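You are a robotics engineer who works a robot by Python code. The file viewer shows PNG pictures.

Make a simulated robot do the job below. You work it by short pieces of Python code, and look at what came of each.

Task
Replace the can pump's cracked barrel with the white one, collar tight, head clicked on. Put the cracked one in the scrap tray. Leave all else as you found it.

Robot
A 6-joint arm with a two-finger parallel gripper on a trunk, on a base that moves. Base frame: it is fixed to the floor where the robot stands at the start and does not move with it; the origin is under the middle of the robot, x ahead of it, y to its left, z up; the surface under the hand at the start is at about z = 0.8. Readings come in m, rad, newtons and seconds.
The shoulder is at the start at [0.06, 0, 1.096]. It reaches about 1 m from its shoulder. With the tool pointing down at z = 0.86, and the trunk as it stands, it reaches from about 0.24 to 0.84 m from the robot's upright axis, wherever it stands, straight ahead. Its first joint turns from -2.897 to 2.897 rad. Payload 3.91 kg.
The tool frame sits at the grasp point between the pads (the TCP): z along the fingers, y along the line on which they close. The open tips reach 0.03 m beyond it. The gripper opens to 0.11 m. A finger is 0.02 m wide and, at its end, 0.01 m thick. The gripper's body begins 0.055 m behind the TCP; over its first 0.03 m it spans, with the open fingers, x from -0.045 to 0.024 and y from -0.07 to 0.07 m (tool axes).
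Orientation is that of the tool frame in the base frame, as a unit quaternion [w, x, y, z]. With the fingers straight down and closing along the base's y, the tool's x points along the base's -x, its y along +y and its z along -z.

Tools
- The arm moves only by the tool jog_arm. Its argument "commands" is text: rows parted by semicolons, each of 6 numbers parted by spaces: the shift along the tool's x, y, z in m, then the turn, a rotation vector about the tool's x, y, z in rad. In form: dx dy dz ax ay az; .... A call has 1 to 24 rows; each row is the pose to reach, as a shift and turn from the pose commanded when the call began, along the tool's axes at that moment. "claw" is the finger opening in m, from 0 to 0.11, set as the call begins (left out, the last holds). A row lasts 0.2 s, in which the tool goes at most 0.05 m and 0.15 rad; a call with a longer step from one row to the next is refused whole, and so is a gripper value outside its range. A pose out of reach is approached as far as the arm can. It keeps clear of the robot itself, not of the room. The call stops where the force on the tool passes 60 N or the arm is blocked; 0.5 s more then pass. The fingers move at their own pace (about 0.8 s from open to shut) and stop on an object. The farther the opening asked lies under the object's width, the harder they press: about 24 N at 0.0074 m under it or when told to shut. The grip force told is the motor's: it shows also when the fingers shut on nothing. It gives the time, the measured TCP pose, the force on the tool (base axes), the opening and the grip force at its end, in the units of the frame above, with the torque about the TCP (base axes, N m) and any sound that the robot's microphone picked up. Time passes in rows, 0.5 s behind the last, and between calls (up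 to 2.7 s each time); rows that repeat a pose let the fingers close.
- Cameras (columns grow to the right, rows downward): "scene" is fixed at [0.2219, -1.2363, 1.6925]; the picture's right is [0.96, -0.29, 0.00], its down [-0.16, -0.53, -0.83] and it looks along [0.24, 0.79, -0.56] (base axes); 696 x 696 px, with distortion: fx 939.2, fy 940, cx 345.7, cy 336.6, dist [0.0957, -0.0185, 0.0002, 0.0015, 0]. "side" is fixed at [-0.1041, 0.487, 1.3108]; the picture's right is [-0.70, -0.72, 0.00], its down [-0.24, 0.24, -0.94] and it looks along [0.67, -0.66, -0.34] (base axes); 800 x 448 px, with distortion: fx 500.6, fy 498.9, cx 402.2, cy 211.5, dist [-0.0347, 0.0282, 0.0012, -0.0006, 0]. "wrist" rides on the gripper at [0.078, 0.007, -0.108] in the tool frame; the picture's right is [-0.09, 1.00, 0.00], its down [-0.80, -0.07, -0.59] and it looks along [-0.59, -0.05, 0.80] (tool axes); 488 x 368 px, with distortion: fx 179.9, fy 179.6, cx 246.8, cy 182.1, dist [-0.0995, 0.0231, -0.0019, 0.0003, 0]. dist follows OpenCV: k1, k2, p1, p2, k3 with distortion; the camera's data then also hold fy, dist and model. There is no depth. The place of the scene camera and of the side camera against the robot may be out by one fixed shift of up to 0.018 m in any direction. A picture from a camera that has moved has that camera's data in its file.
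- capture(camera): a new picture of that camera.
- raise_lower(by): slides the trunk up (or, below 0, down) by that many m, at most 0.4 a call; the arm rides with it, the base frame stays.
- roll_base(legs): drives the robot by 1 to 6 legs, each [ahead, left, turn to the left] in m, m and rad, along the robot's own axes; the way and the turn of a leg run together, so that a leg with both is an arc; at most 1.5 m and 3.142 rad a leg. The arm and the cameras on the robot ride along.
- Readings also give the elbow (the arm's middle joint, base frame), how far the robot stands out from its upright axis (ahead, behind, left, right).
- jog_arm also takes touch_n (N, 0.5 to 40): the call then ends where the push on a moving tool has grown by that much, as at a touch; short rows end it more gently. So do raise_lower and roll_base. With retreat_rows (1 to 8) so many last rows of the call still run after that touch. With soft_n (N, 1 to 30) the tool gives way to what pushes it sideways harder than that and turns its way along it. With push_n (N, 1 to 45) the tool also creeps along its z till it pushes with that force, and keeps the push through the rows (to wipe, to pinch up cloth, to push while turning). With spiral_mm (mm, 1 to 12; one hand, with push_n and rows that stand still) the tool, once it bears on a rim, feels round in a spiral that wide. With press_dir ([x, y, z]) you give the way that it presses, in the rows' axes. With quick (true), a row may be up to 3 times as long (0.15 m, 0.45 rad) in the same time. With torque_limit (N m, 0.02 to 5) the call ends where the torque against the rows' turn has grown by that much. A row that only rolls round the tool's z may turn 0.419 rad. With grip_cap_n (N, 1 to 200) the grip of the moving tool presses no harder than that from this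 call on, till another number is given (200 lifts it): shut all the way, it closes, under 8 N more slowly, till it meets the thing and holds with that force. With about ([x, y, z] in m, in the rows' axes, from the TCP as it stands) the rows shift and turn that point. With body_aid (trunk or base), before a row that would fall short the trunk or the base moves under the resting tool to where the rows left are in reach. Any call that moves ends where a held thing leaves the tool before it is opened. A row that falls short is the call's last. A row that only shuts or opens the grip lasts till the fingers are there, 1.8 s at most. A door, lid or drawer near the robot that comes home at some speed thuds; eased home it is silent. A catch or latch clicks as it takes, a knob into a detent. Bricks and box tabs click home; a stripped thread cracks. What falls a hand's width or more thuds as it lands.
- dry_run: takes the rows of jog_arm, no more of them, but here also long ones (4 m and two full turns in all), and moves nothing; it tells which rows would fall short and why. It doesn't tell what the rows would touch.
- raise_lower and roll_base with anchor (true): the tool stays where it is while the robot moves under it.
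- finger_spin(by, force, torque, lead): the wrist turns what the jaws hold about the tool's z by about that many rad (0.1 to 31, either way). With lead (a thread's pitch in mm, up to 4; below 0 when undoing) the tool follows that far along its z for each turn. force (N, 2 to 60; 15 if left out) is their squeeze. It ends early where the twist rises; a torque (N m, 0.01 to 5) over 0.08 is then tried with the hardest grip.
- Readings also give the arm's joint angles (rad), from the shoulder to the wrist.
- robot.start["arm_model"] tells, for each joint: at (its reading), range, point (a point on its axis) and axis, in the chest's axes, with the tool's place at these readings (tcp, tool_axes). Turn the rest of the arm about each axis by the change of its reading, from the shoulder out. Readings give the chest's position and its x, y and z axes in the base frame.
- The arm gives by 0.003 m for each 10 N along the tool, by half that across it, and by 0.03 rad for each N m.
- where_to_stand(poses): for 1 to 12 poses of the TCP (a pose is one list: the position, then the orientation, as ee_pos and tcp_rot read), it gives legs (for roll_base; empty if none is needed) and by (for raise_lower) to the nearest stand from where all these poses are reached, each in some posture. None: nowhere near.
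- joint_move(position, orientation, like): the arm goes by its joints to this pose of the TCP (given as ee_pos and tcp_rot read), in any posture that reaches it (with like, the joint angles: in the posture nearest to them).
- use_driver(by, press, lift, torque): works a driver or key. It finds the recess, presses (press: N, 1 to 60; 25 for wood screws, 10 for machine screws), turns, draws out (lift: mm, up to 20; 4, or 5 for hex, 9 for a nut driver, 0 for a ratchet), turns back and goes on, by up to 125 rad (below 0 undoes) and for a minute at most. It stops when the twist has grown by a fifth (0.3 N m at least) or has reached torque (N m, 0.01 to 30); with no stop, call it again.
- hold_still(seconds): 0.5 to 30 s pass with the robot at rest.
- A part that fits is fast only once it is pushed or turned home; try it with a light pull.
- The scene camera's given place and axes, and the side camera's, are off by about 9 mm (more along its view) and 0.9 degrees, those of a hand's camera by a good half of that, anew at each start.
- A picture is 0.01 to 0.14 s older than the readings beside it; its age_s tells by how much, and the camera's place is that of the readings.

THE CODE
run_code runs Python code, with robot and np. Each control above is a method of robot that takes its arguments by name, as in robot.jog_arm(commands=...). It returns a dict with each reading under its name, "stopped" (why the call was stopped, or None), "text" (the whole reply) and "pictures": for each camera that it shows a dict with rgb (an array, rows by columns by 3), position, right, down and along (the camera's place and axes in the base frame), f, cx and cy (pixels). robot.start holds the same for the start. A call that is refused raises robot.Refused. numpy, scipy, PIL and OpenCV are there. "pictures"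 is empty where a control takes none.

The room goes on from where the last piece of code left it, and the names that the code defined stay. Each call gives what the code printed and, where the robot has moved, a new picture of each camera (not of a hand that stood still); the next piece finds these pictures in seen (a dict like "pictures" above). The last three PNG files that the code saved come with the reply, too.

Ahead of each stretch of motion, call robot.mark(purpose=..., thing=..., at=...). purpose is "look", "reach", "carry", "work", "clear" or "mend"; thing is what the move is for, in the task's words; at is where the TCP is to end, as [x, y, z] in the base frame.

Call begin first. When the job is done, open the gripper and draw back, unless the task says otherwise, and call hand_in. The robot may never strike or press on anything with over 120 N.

Request:
begin()

```text
The code runs in /workdir/runs/start0.
clock: 0.0
ee_pos: [0.3168, 0.2055, 1.1716]
tcp_rot: [-0.001, -0.001, 1.0, 0.0]
ft_force: [0.3, 0.1, 0.1]
moment: [0.03, 0.01, 0.03]
opening: 0.1099
gripper_force: 0.0
joint angles: [-0.874, 0.098, 0.0, 1.768, 0.0, 1.278, 0.874]
elbow: [0.0546, -0.0087, 1.5274]
trunk travel left (down, up): [-0.511, 0.029]
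robot x, y, heading: [0.0014, 0.001, -0.001]
stands out: [0.367, 0.28, 0.301, 0.28]
chest position: [-0.0005, 0.0005, 1.0956]
chest axes: [[1.0, 0.0, 0.0], [0.0, 1.0, -0.0005], [0.0, 0.0005, 1.0]]
at 0 s; pictures: scene, wrist, side
```

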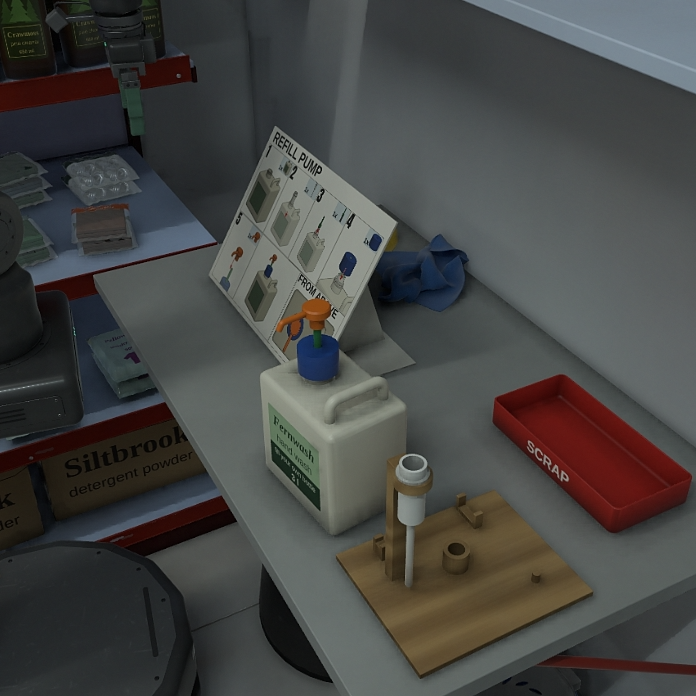

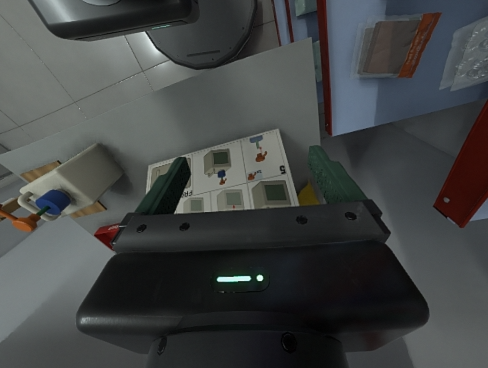

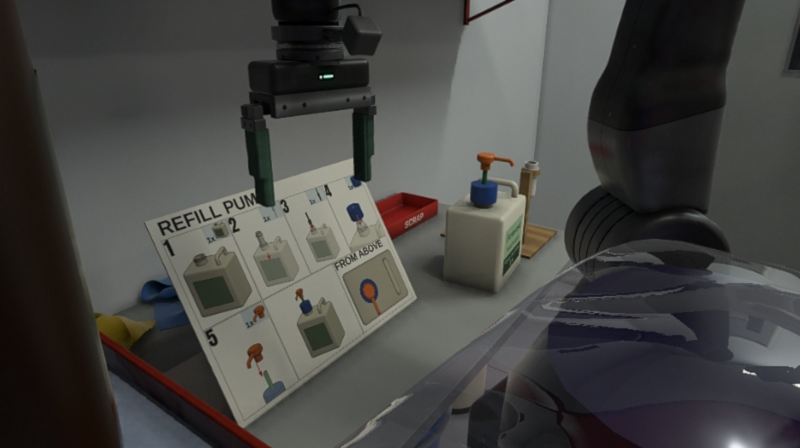

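```python
from PIL import Image
import cv2
print(robot.start.keys())
print(robot.start['arm_model'])
P=robot.start['pictures']
for k,v in P.items():
    print(k,{a:b for a,b in v.items() if a!='rgb'})
def crop(img,box,s,name):
    im=Image.fromarray(np.asarray(img).astype(np.uint8)).crop(box)
    im=im.resize((int(im.width*s),int(im.height*s)),Image.BICUBIC); im.save(name)
crop(P['scene']['rgb'],(200,115,420,375),4.5,'a.png')
crop(P['side']['rgb'],(135,150,425,435),4,'b.png')
crop(P['scene']['rgb'],(250,285,610,685),3,'c.png')
```

```text
dict_keys(['stopped', 'text', 'clock', 'ee_pos', 'tcp_rot', 'ft_force', 'moment', 'opening', 'gripper_force', 'joint angles', 'elbow', 'trunk travel left (down, up)', 'robot x, y, heading', 'stands out', 'chest position', 'chest axes', 'pictures', 'arm_model'])
{'at': [-0.87389, 0.09721, 0.0, 1.76732, 0.0, 1.27688, 0.87389], 'range': [[-2.86234, 2.86234], [-1.46608, 2.05949], [0.0, 0.0], [0.03491, 2.6529], [-2.86234, 2.86234], [-2.00713, 2.00713], [-3.00197, 3.00197]], 'point': [[0.06, -0.0004, -0.1799], [0.06, -0.0005, 0.0001], [0.068, 0.009, 0.1285], [0.0548, -0.0069, 0.4329], [0.1163, 0.0666, 0.3518], [0.3167, 0.2045, 0.2809], [0.3167, 0.2046, 0.2109]], 'axis': [[0.0, 0.0005, -1.0], [-0.7668, 0.6419, 0.0003], [0.0, 0.0, 0.0], [-0.7668, 0.6419, 0.0003], [0.6144, 0.7341, -0.2893], [-0.7668, 0.6419, 0.0003], [0.0001, 0.0005, -1.0]], 'slides': [False, False, False, False, False, False, False], 'tcp': [0.3167, 0.2046, 0.0759], 'tool_axes': [[-1.0, 0.0, -0.0001], [0.0, 1.0, 0.0005], [0.0001, 0.0005, -1.0]]}
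scene {'position': array([ 0.2219, -1.2363,  1.6925]), 'right': array([ 0.9566, -0.2914,  0.    ]), 'down': array([-0.1622, -0.5323, -0.8309]), 'along': array([ 0.2422,  0.7948, -0.5564]), 'f': 939.2, 'cx': 345.7, 'cy': 336.6, 'fy': 940.0, 'dist': array([ 0.0957, -0.0185,  0.0002,  0.0015,  0.    ]), 'model': 'radial', 'age_s': 0.026}
wrist {'position': array([0.2399, 0.2126, 1.2802]), 'right': array([8.90e-02, 9.96e-01, 4.00e-04]), 'down': array([ 0.8017, -0.0719,  0.5935]), 'along': array([ 0.5911, -0.0525, -0.8049]), 'f': 179.9, 'cx': 246.8, 'cy': 182.1, 'fy': 179.6, 'dist': array([-0.0995,  0.0231, -0.0019,  0.0003,  0.    ]), 'model': 'radial', 'age_s': 0.046}
side {'position': array([-0.1041,  0.487 ,  1.3108]), 'right': array([-0.6975, -0.7166,  0.    ]), 'down': array([-0.2428,  0.2364, -0.9408]), 'along': array([ 0.6742, -0.6562, -0.3389]), 'f': 500.6, 'cx': 402.2, 'cy': 211.5, 'fy': 498.9, 'dist': array([-0.0347,  0.0282,  0.0012, -0.0006,  0.    ]), 'model': 'radial', 'age_s': 0.034}
at 0 s; pictures: a.png, b.png, c.png
```

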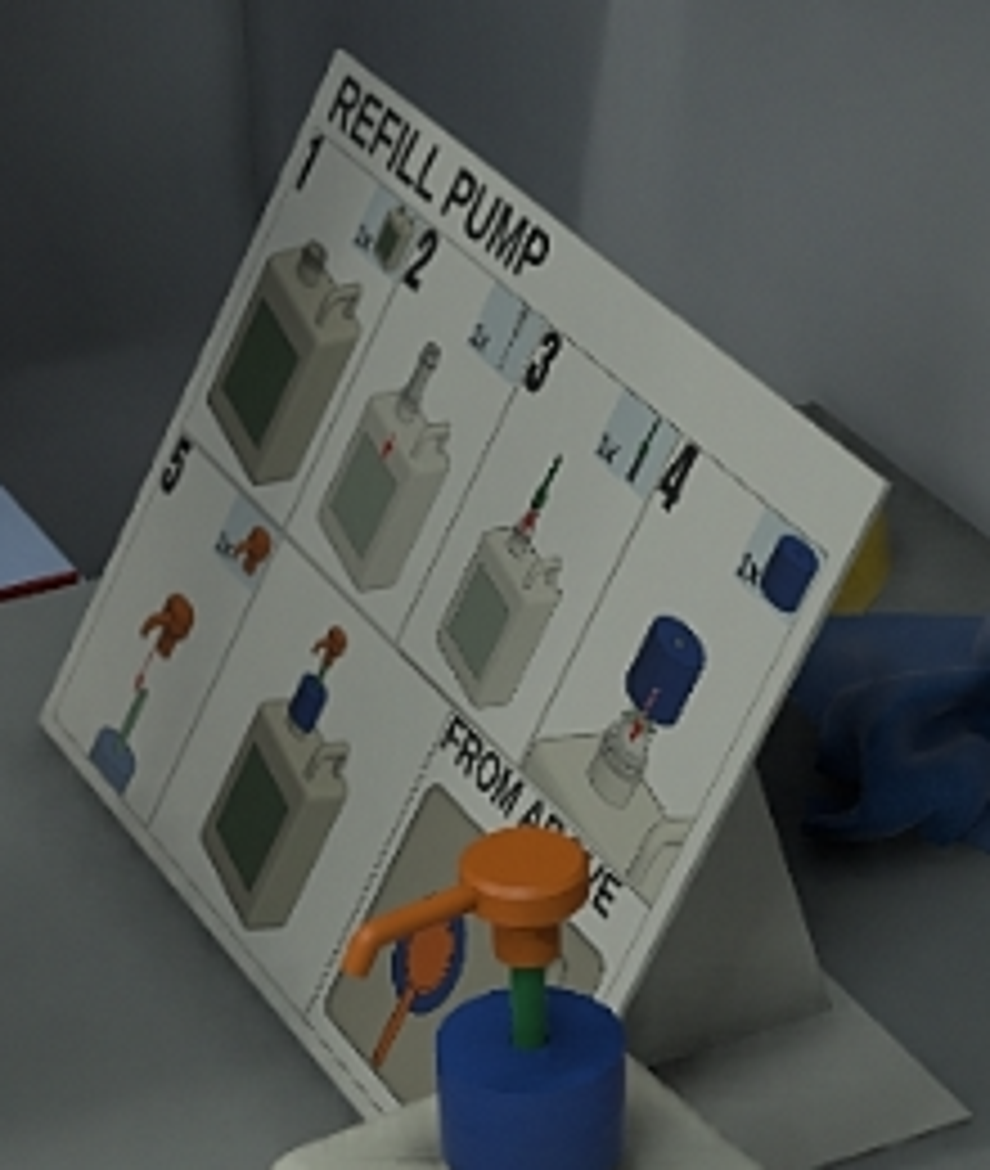

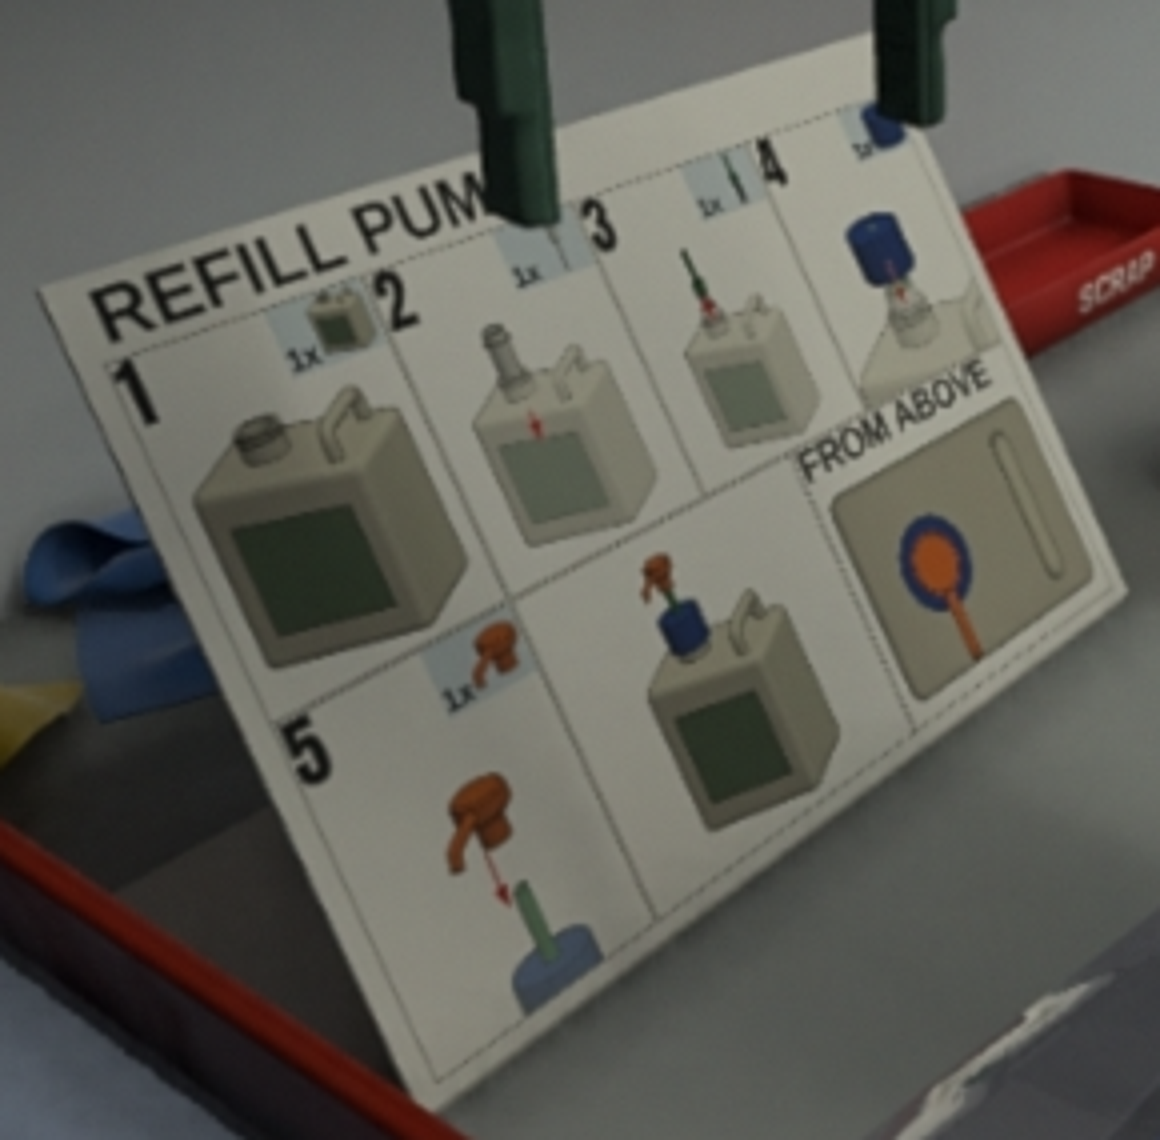

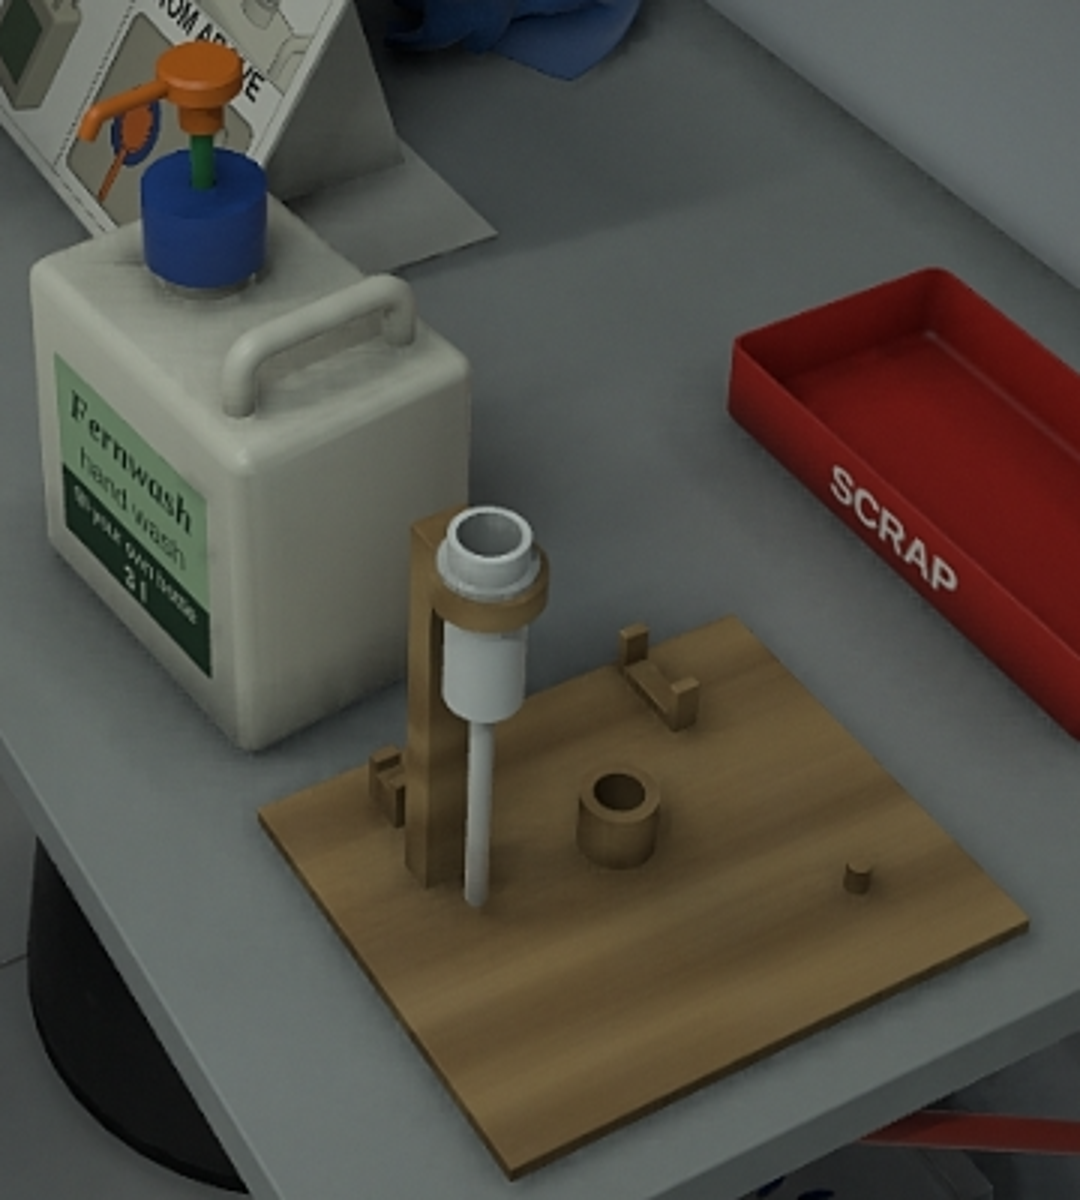

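```python
from scipy.spatial.transform import Rotation as Rot
def cap(cam,n=6):
    ims=[];
    for i in range(n):
        r=robot.capture(camera=cam); p=r['pictures'][cam]; ims.append(p['rgb'].astype(float))
    p=dict(p); p['rgb']=np.mean(ims,0); return p
def K(p): return np.array([[p['f'],0,p['cx']],[0,p.get('fy',p['f']),p['cy']],[0,0,1.]])
def Rc(p): return np.array([p['right'],p['down'],p['along']])
def ray(p,uv):
    n=cv2.undistortPointsIter(np.array([[uv]],float),K(p),np.array(p['dist'],float),None,None,(3,100,1e-9))[0,0]
    d=Rc(p).T@np.array([n[0],n[1],1.]); return np.array(p['position']),d/np.linalg.norm(d)
def proj(p,X):
    X=np.atleast_2d(np.array(X,float)); c=(X-p['position'])@Rc(p).T
    return cv2.projectPoints(c,np.zeros(3),np.zeros(3),K(p),np.array(p['dist'],float))[0].reshape(-1,2)
def onz(p,uv,z):
    o,d=ray(p,uv); return o+d*(z-o[2])/d[2]
def tri(*obs):
    A=np.zeros((3,3));b=np.zeros(3);rs=[ray(p,uv) for p,uv in obs]
    for o,d in rs:
        M=np.eye(3)-np.outer(d,d);A+=M;b+=M@o
    X=np.linalg.solve(A,b); return X,[round(float(np.linalg.norm(np.cross(X-o,d))),4) for o,d in rs]
from PIL import ImageDraw
def zoom(p,box,s,name,gamma=1.0,grid=10,pts=None,lines=None):
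    a=np.clip(np.asarray(p['rgb'],float),0,255)
    a=255*(a/255)**gamma
    x0,y0,x1,y1=box
    M=np.array([[s,0,-x0*s],[0,s,-y0*s]],float)
    im=cv2.warpAffine(a.astype(np.float32),M,(int((x1-x0)*s),int((y1-y0)*s)),flags=cv2.INTER_CUBIC)
    im=Image.fromarray(np.clip(im,0,255).astype(np.uint8)); d=ImageDraw.Draw(im)
    if grid:
        for x in range(int(np.ceil(x0/grid)*grid),int(x1),grid):
            d.line([((x-x0)*s,0),((x-x0)*s,8)],fill='yellow'); d.text(((x-x0)*s+2,8),str(x),fill='yellow')
            for y in range(int(np.ceil(y0/grid)*grid),int(y1),grid):
                d.point([((x-x0)*s+i,(y-y0)*s+j) for i,j in[(0,0),(1,0),(-1,0),(0,1),(0,-1)]],fill='yellow')
        for y in range(int(np.ceil(y0/grid)*grid),int(y1),grid):
            d.line([(0,(y-y0)*s),(8,(y-y0)*s)],fill='yellow'); d.text((10,(y-y0)*s-5),str(y),fill='yellow')
    if pts is not None:
        for u,v in pts:
            X,Y=(u-x0)*s,(v-y0)*s; d.ellipse([X-1,Y-1,X+1,Y+1],fill='magenta')
    if name: im.save(name)
    return im
np.set_printoptions(precision=4,suppress=True)
S0=cap('scene',8);D0=cap('side',8);W0=cap('wrist',8)
print(np.abs(S0['rgb']-P['scene']['rgb']).mean(), robot.capture(camera='scene')['text'])
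zoom(S0,(255,285,415,445),7,'a.png',0.8)
zoom(D0,(430,140,570,300),7,'b.png',0.8)
zoom(W0,(0,130,140,260),7,'c.png',0.8)
```

```text
0.6475896577872462 taken
at 0 s; pictures: a.png, b.png, c.png
```

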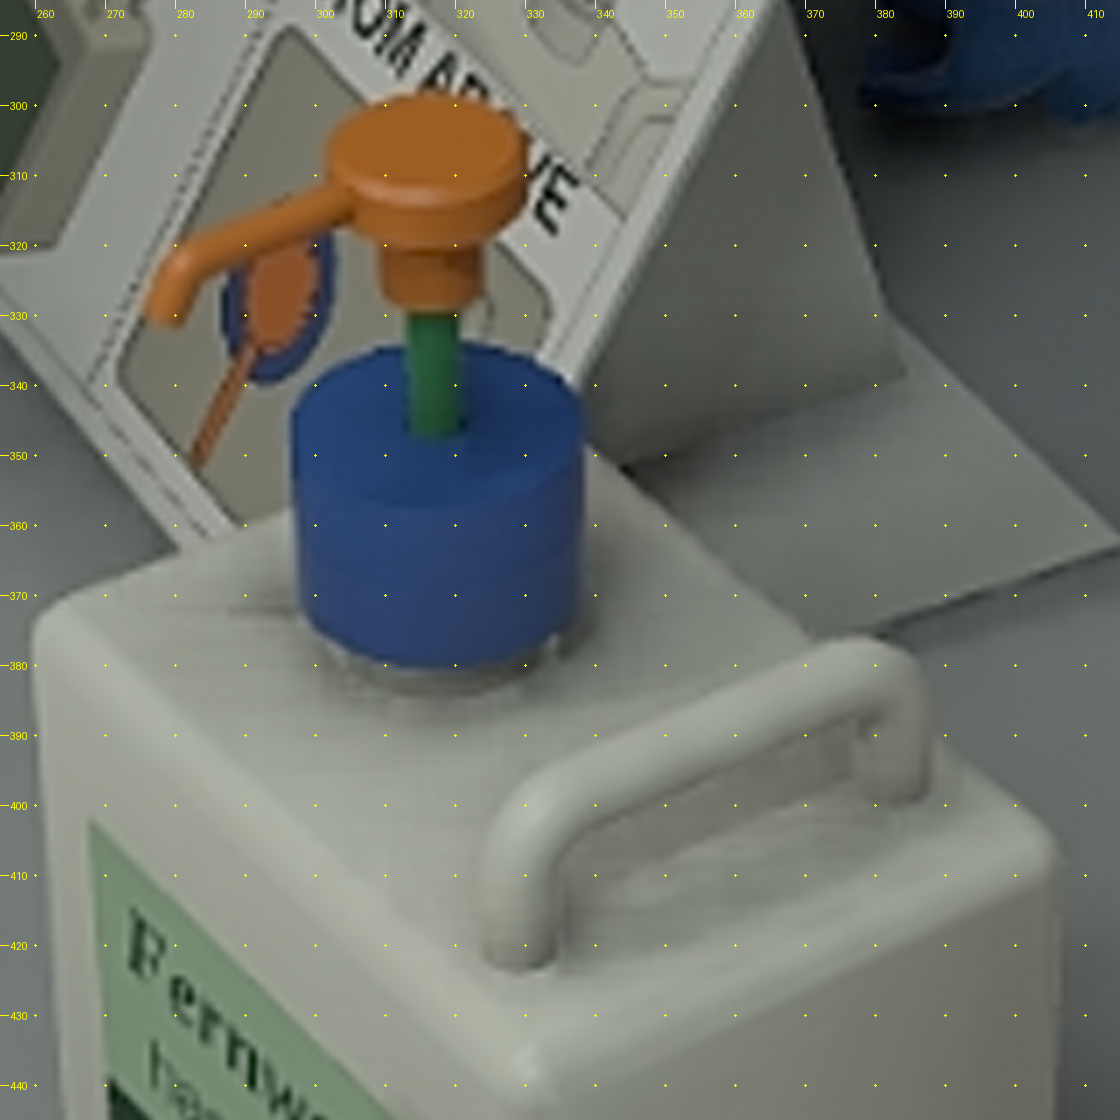

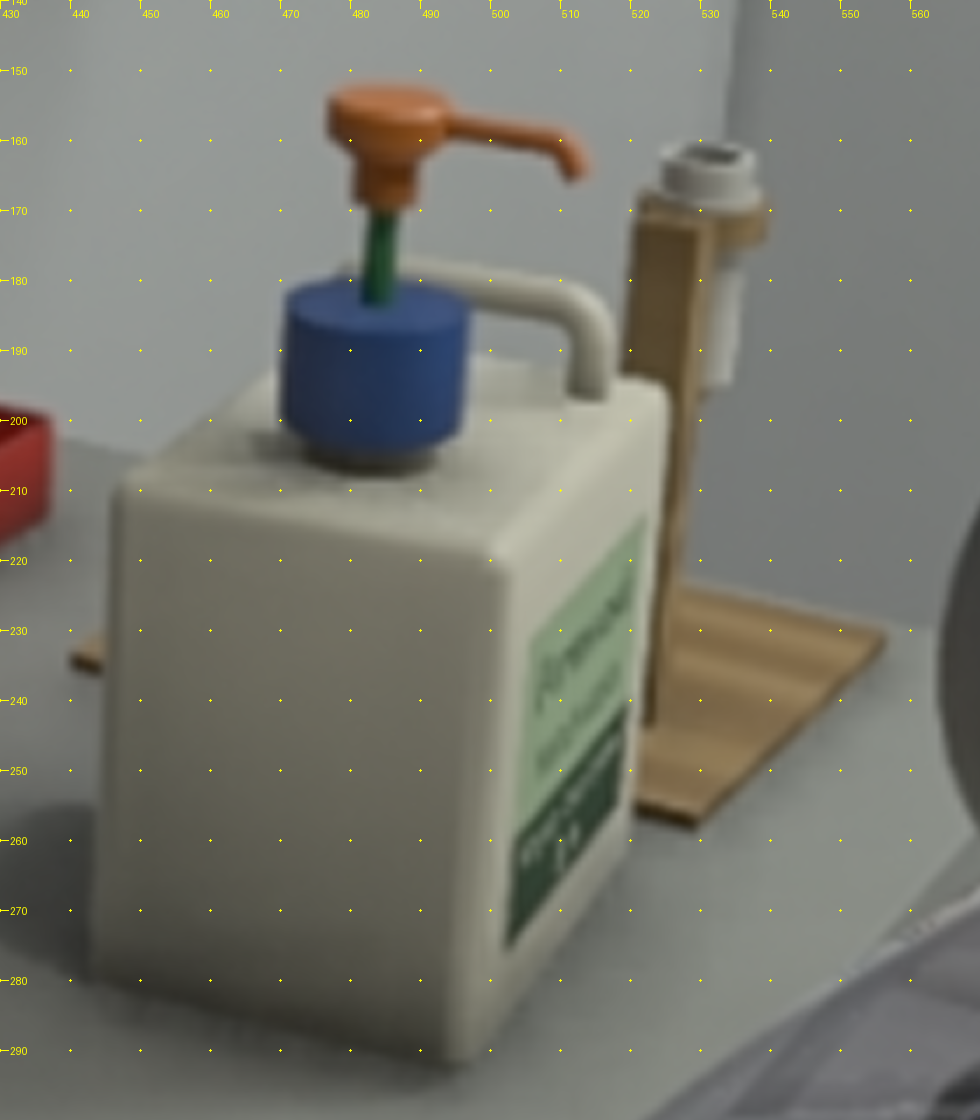

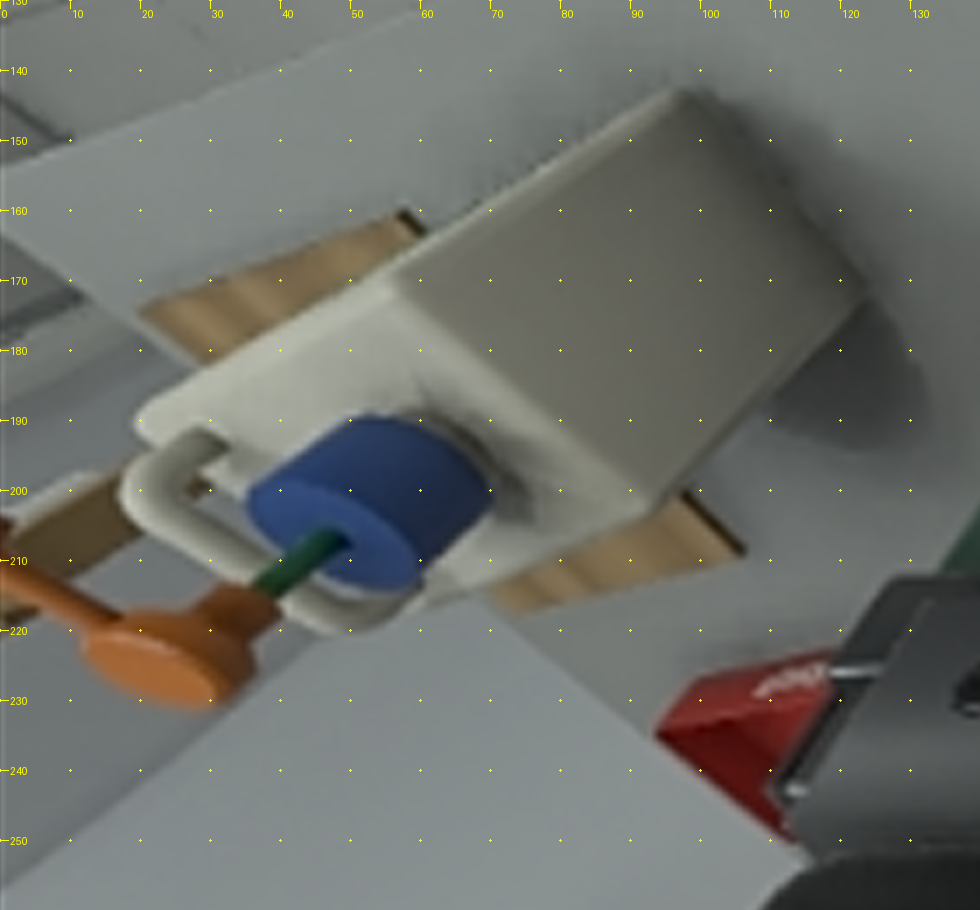

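```python
print('head top',tri((S0,(315.8,305.5)),(D0,(485.5,154))),tri((S0,(315.8,305.5)),(D0,(485.5,154)),(W0,(21.5,226))))
print('collar top',tri((S0,(317.3,345.5)),(D0,(483.9,183.3))),tri((S0,(317.3,345.5)),(D0,(483.9,183.3)),(W0,(47.5,206.5))))
print('spout',tri((S0,(278,330.5)),(D0,(512.3,165))))
print('white',tri((S0,(412.7,462.3)),(D0,(531.3,162.2))))
print('board',tri((S0,(336,556)),(D0,(529.5,256.7)),(W0,(56.3,160.7))))
zoom(S0,(325,440,495,610),7,'a.png',0.8)
zoom(S0,(70,0,190,150),7,'b.png',0.6)
zoom(D0,(225,40,395,220),6,'c.png',0.6)
```

```text
head top (array([ 0.4693, -0.2972,  1.0868]), [0.0013, 0.0013]) (array([ 0.4694, -0.2859,  1.0779]), [0.0045, 0.0124, 0.0133])
collar top (array([ 0.4697, -0.2971,  1.0272]), [0.0019, 0.0019]) (array([ 0.4699, -0.2861,  1.0187]), [0.0046, 0.0123, 0.0128])
spout (array([ 0.4173, -0.3141,  1.0712]), [0.0013, 0.0013])
white (array([ 0.5089, -0.533 ,  1.0227]), [0.0027, 0.0027])
board (array([ 0.4463, -0.4464,  0.8139]), [0.0037, 0.0122, 0.0121])
at 0 s; pictures: a.png, b.png, c.png
```

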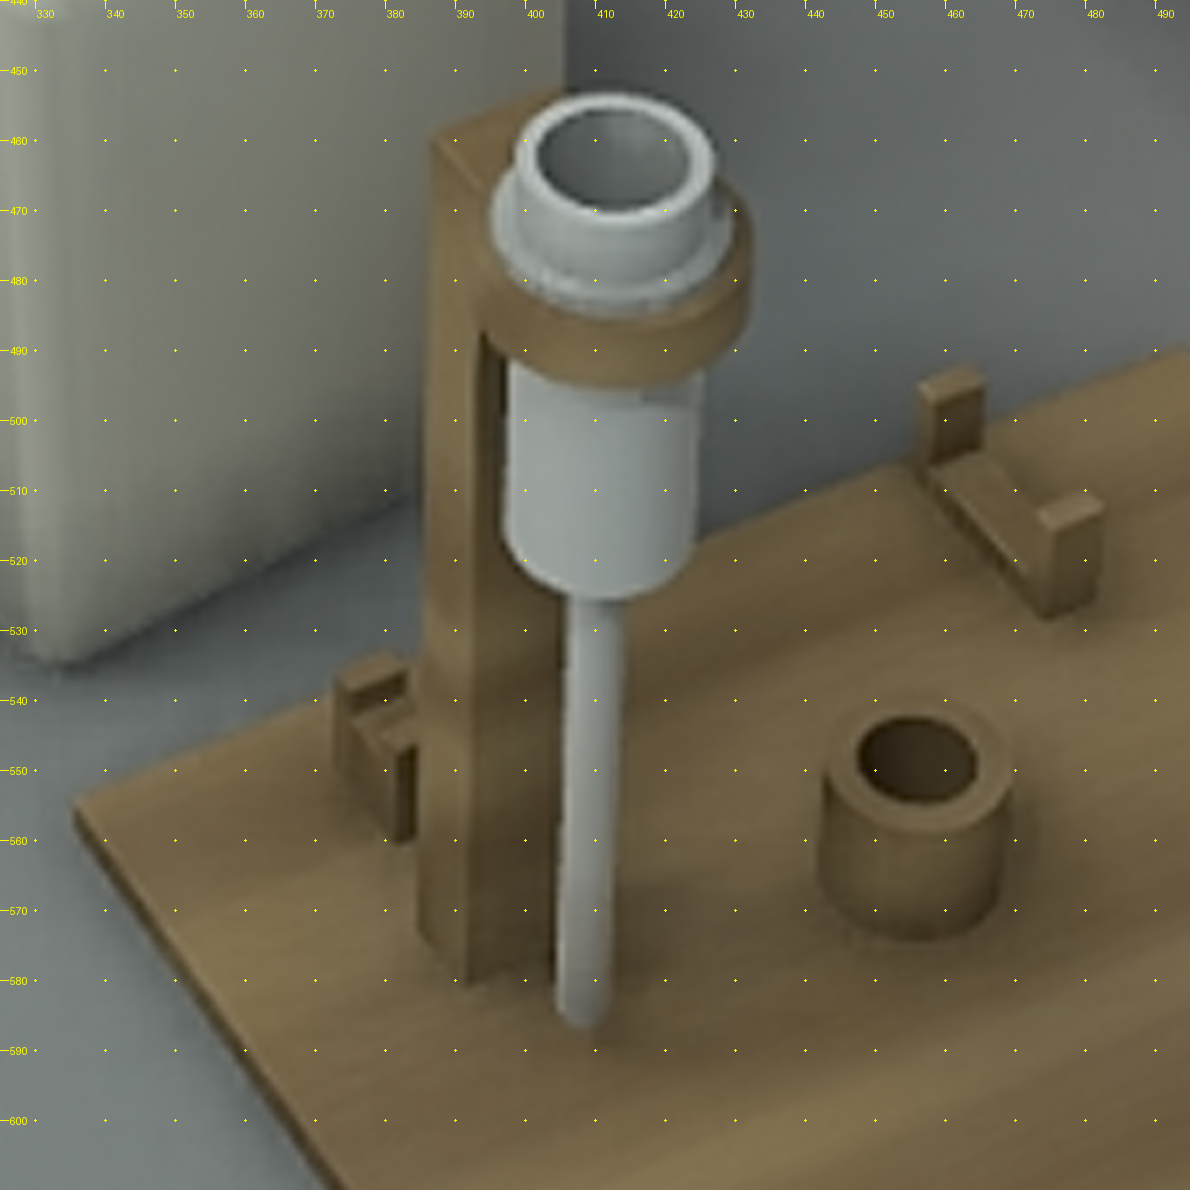

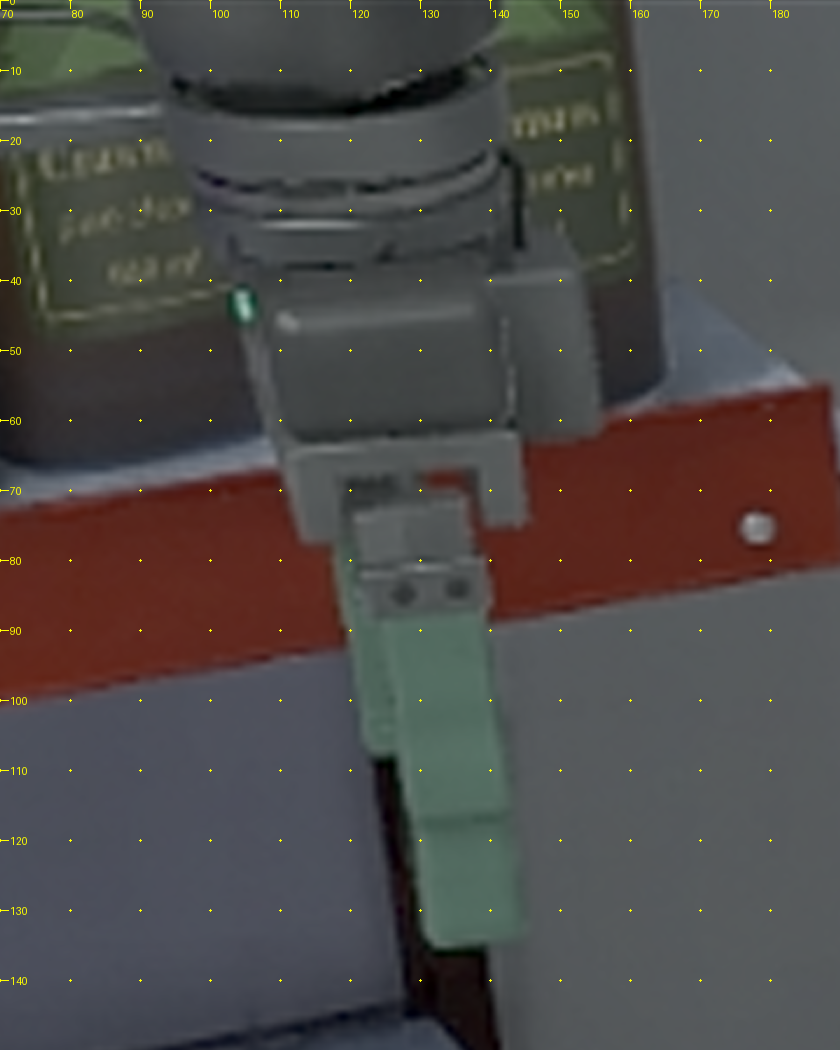

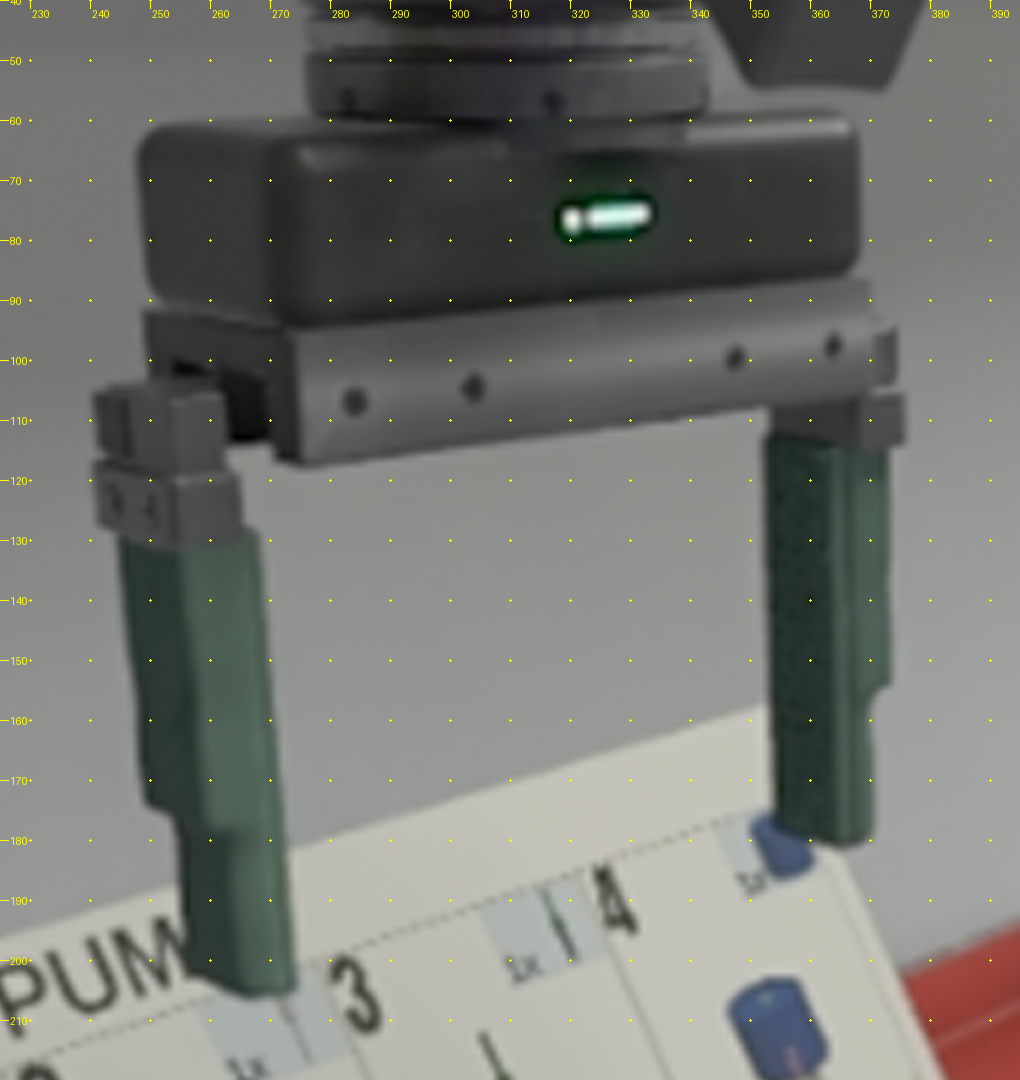

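```python
def pose(r): 
    q=r['tcp_rot']; return np.array(r['ee_pos'],float),Rot.from_quat([q[1],q[2],q[3],q[0]]).as_matrix()
def fingerpts(r):
    p,R=pose(r); o=r['opening']/2
    return np.array([p+R@np.array([x,s*(o+t),0.03]) for s in(-1,1) for t in (0,0.01) for x in(-.01,.01)])
r0=robot.start
print(fingerpts(r0))
print(proj(S0,fingerpts(r0)));print(proj(D0,fingerpts(r0)));print(proj(W0,fingerpts(r0)))
for n,uv in dict(t1=(94,276),t2=(406,693),t3=(694,571),w1=(690,440),w2=(480,268),b1=(336,558),b2=(421,678),b3=(593,595),b4=(494,491),can=(333,535),tr1=(493,422),tr2=(613,533),tr3=(689,501),card1=(209,275),card2=(415,363)).items():
    print(n,onz(S0,uv,0.8))
for z in (1.3,1.35,1.4,1.45,1.5,1.55): print(z,onz(S0,(460,0),z),onz(S0,(695,92),z))
o,d=ray(D0,(465,22))
for x in (0.9,0.95,1.0): print(o+d*(x-o[0])/d[0])
zoom(W0,(110,120,400,260),4,'a.png',0.6,pts=proj(W0,fingerpts(r0)))
zoom(S0,(0,0,696,696),1.7,'b.png',0.6,grid=50)
zoom(D0,(0,0,800,448),1.7,'c.png',0.6,grid=50)
```

```text
[[0.3268 0.1506 1.1416]
 [0.3068 0.1505 1.1416]
 [0.3269 0.1406 1.1416]
 [0.3069 0.1405 1.1416]
 [0.3266 0.2605 1.1416]
 [0.3066 0.2604 1.1416]
 [0.3266 0.2705 1.1416]
 [0.3066 0.2704 1.1416]]
[[145.4209 140.1665]
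 [131.9839 141.5451]
 [146.2743 142.6294]
 [132.7675 144.0254]
 [136.6019 114.7404]
 [123.8866 115.9459]
 [135.8472 112.5663]
 [123.1936 113.7575]]
[[349.8379 189.615 ]
 [361.1614 193.3976]
 [356.6561 187.809 ]
 [368.0127 191.5046]
 [263.2078 212.6184]
 [273.7493 217.6009]
 [254.0877 215.0456]
 [264.5088 220.1646]]
[[188.8731 173.3999]
 [182.5923 154.4047]
 [178.7022 174.228 ]
 [171.7606 155.4441]
 [308.1662 164.1452]
 [310.6318 143.7205]
 [319.1253 163.3368]
 [322.395  142.8854]]
t1 [0.2179 0.3718 0.8   ]
t2 [ 0.4709 -0.6421  0.8   ]
t3 [ 0.8685 -0.5801  0.8   ]
w1 [ 1.009 -0.364  0.8  ]
w2 [0.9244 0.189  0.8   ]
b1 [ 0.4528 -0.4364  0.8   ]
b2 [ 0.4931 -0.6294  0.8   ]
b3 [ 0.7317 -0.5799  0.8   ]
b4 [ 0.6937 -0.3825  0.8   ]
can [ 0.4602 -0.3977  0.8   ]
tr1 [ 0.7546 -0.2456  0.8   ]
tr2 [ 0.8074 -0.4968  0.8   ]
tr3 [ 0.9343 -0.4727  0.8   ]
card1 [0.4242 0.3138 0.8   ]
card2 [ 0.6963 -0.0687  0.8   ]
1.3 [0.8408 0.18   1.3   ] [ 0.943  -0.2962  1.3   ]
1.35 [ 0.7619 -0.0004  1.35  ] [ 0.8511 -0.416   1.35  ]
1.4 [ 0.6831 -0.1808  1.4   ] [ 0.7593 -0.5357  1.4   ]
1.45 [ 0.6043 -0.3613  1.45  ] [ 0.6674 -0.6555  1.45  ]
1.5 [ 0.5254 -0.5417  1.5   ] [ 0.5755 -0.7752  1.5   ]
1.55 [ 0.4466 -0.7221  1.55  ] [ 0.4837 -0.895   1.55  ]
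[ 0.9    -0.751   1.3415]
[ 0.95   -0.8126  1.3431]
[ 1.     -0.8743  1.3446]
at 0 s; pictures: a.png, b.png, c.png
```

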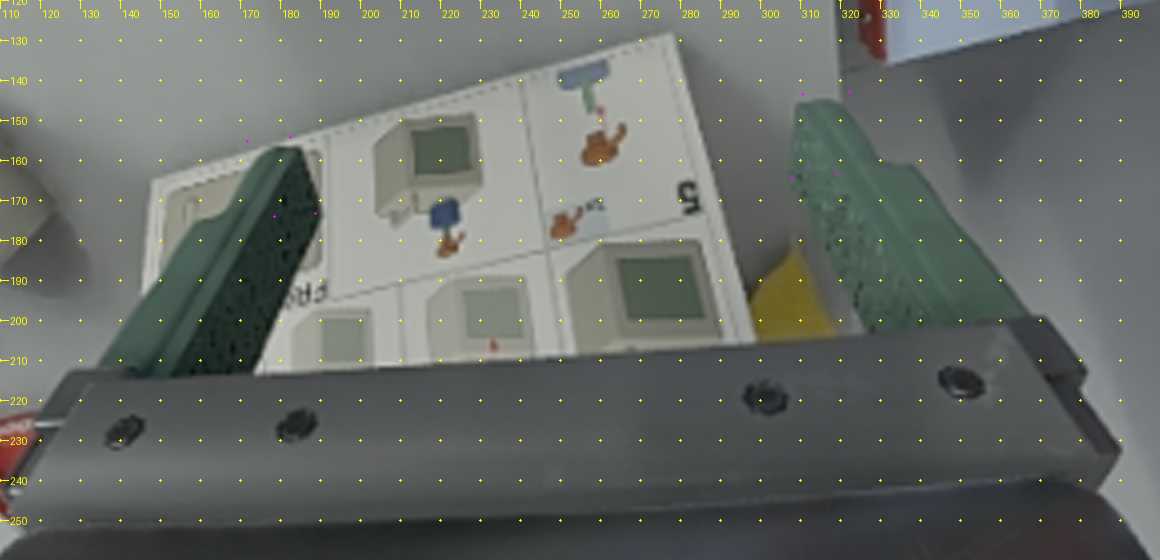

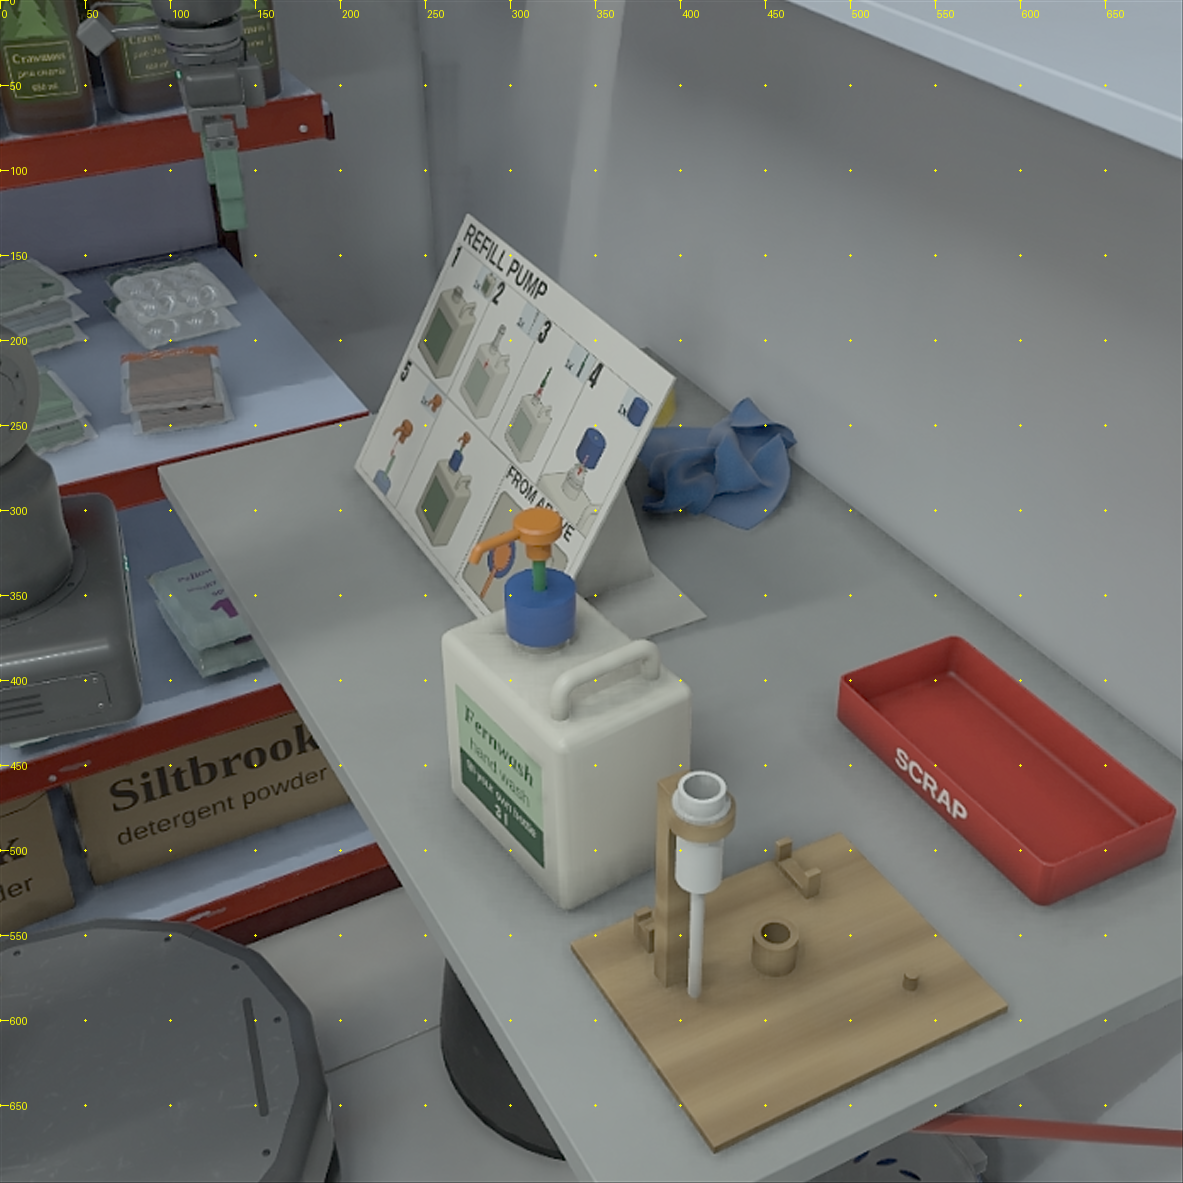

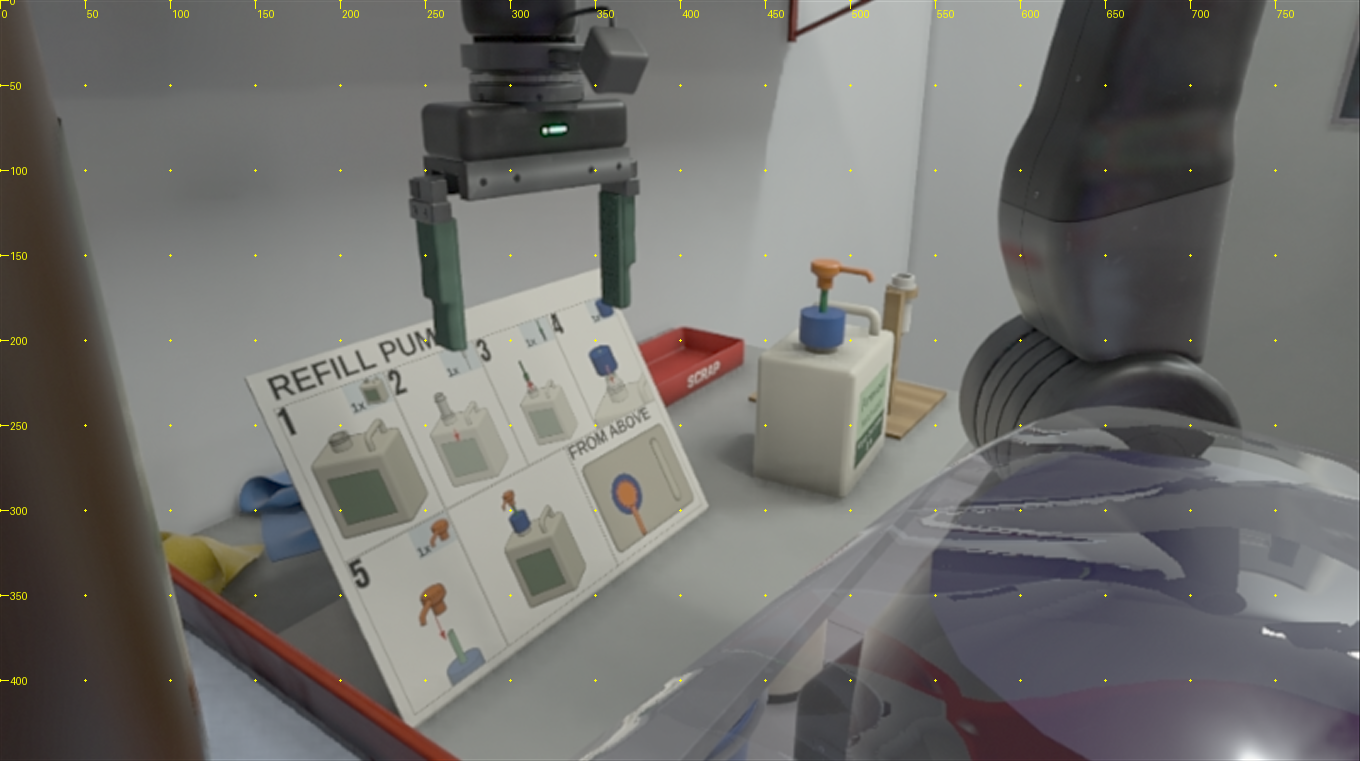

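```python
def tiles(items,name,h=12,s=12,gamma=0.7,cols=4):
    ims=[]
    for it in items:
        p,(u,v)=it[:2]
        u=int(round(u));v=int(round(v))
        ims.append(zoom(p,(u-h,v-h,u+h,v+h),s,None,gamma,grid=5,pts=it[2] if len(it)>2 else None))
    w=ims[0].width+4; rows=(len(ims)+cols-1)//cols
    o=Image.new('RGB',(w*cols,w*rows))
    for i,im in enumerate(ims): o.paste(im,((i%cols)*w,(i//cols)*w))
    o.save(name)
tiles([(S0,x) for x in [(275,126),(397,222),(209,275),(94,275),(336,556),(421,676),(593,593),(494,491),(268,402),(271,461),(320,511),(319,452),(536,577),(496,399),(562,376),(615,515)]],'a.png')
tiles([(D0,x) for x in [(145,222),(241,427),(417,297),(354,158),(530,257),(556,231),(440,234),(506,231),(502,275),(519,252),(522,214),(466,22),(505,10),(437,200),(402,193),(540,100)]],'b.png')
tiles([(W0,x) for x in [(278,128),(148,165),(315,38),(57,161),(20,175),(106,209),(94,235),(12,158)]],'c.png')
```

```text
at 0 s; pictures: a.png, b.png, c.png
```

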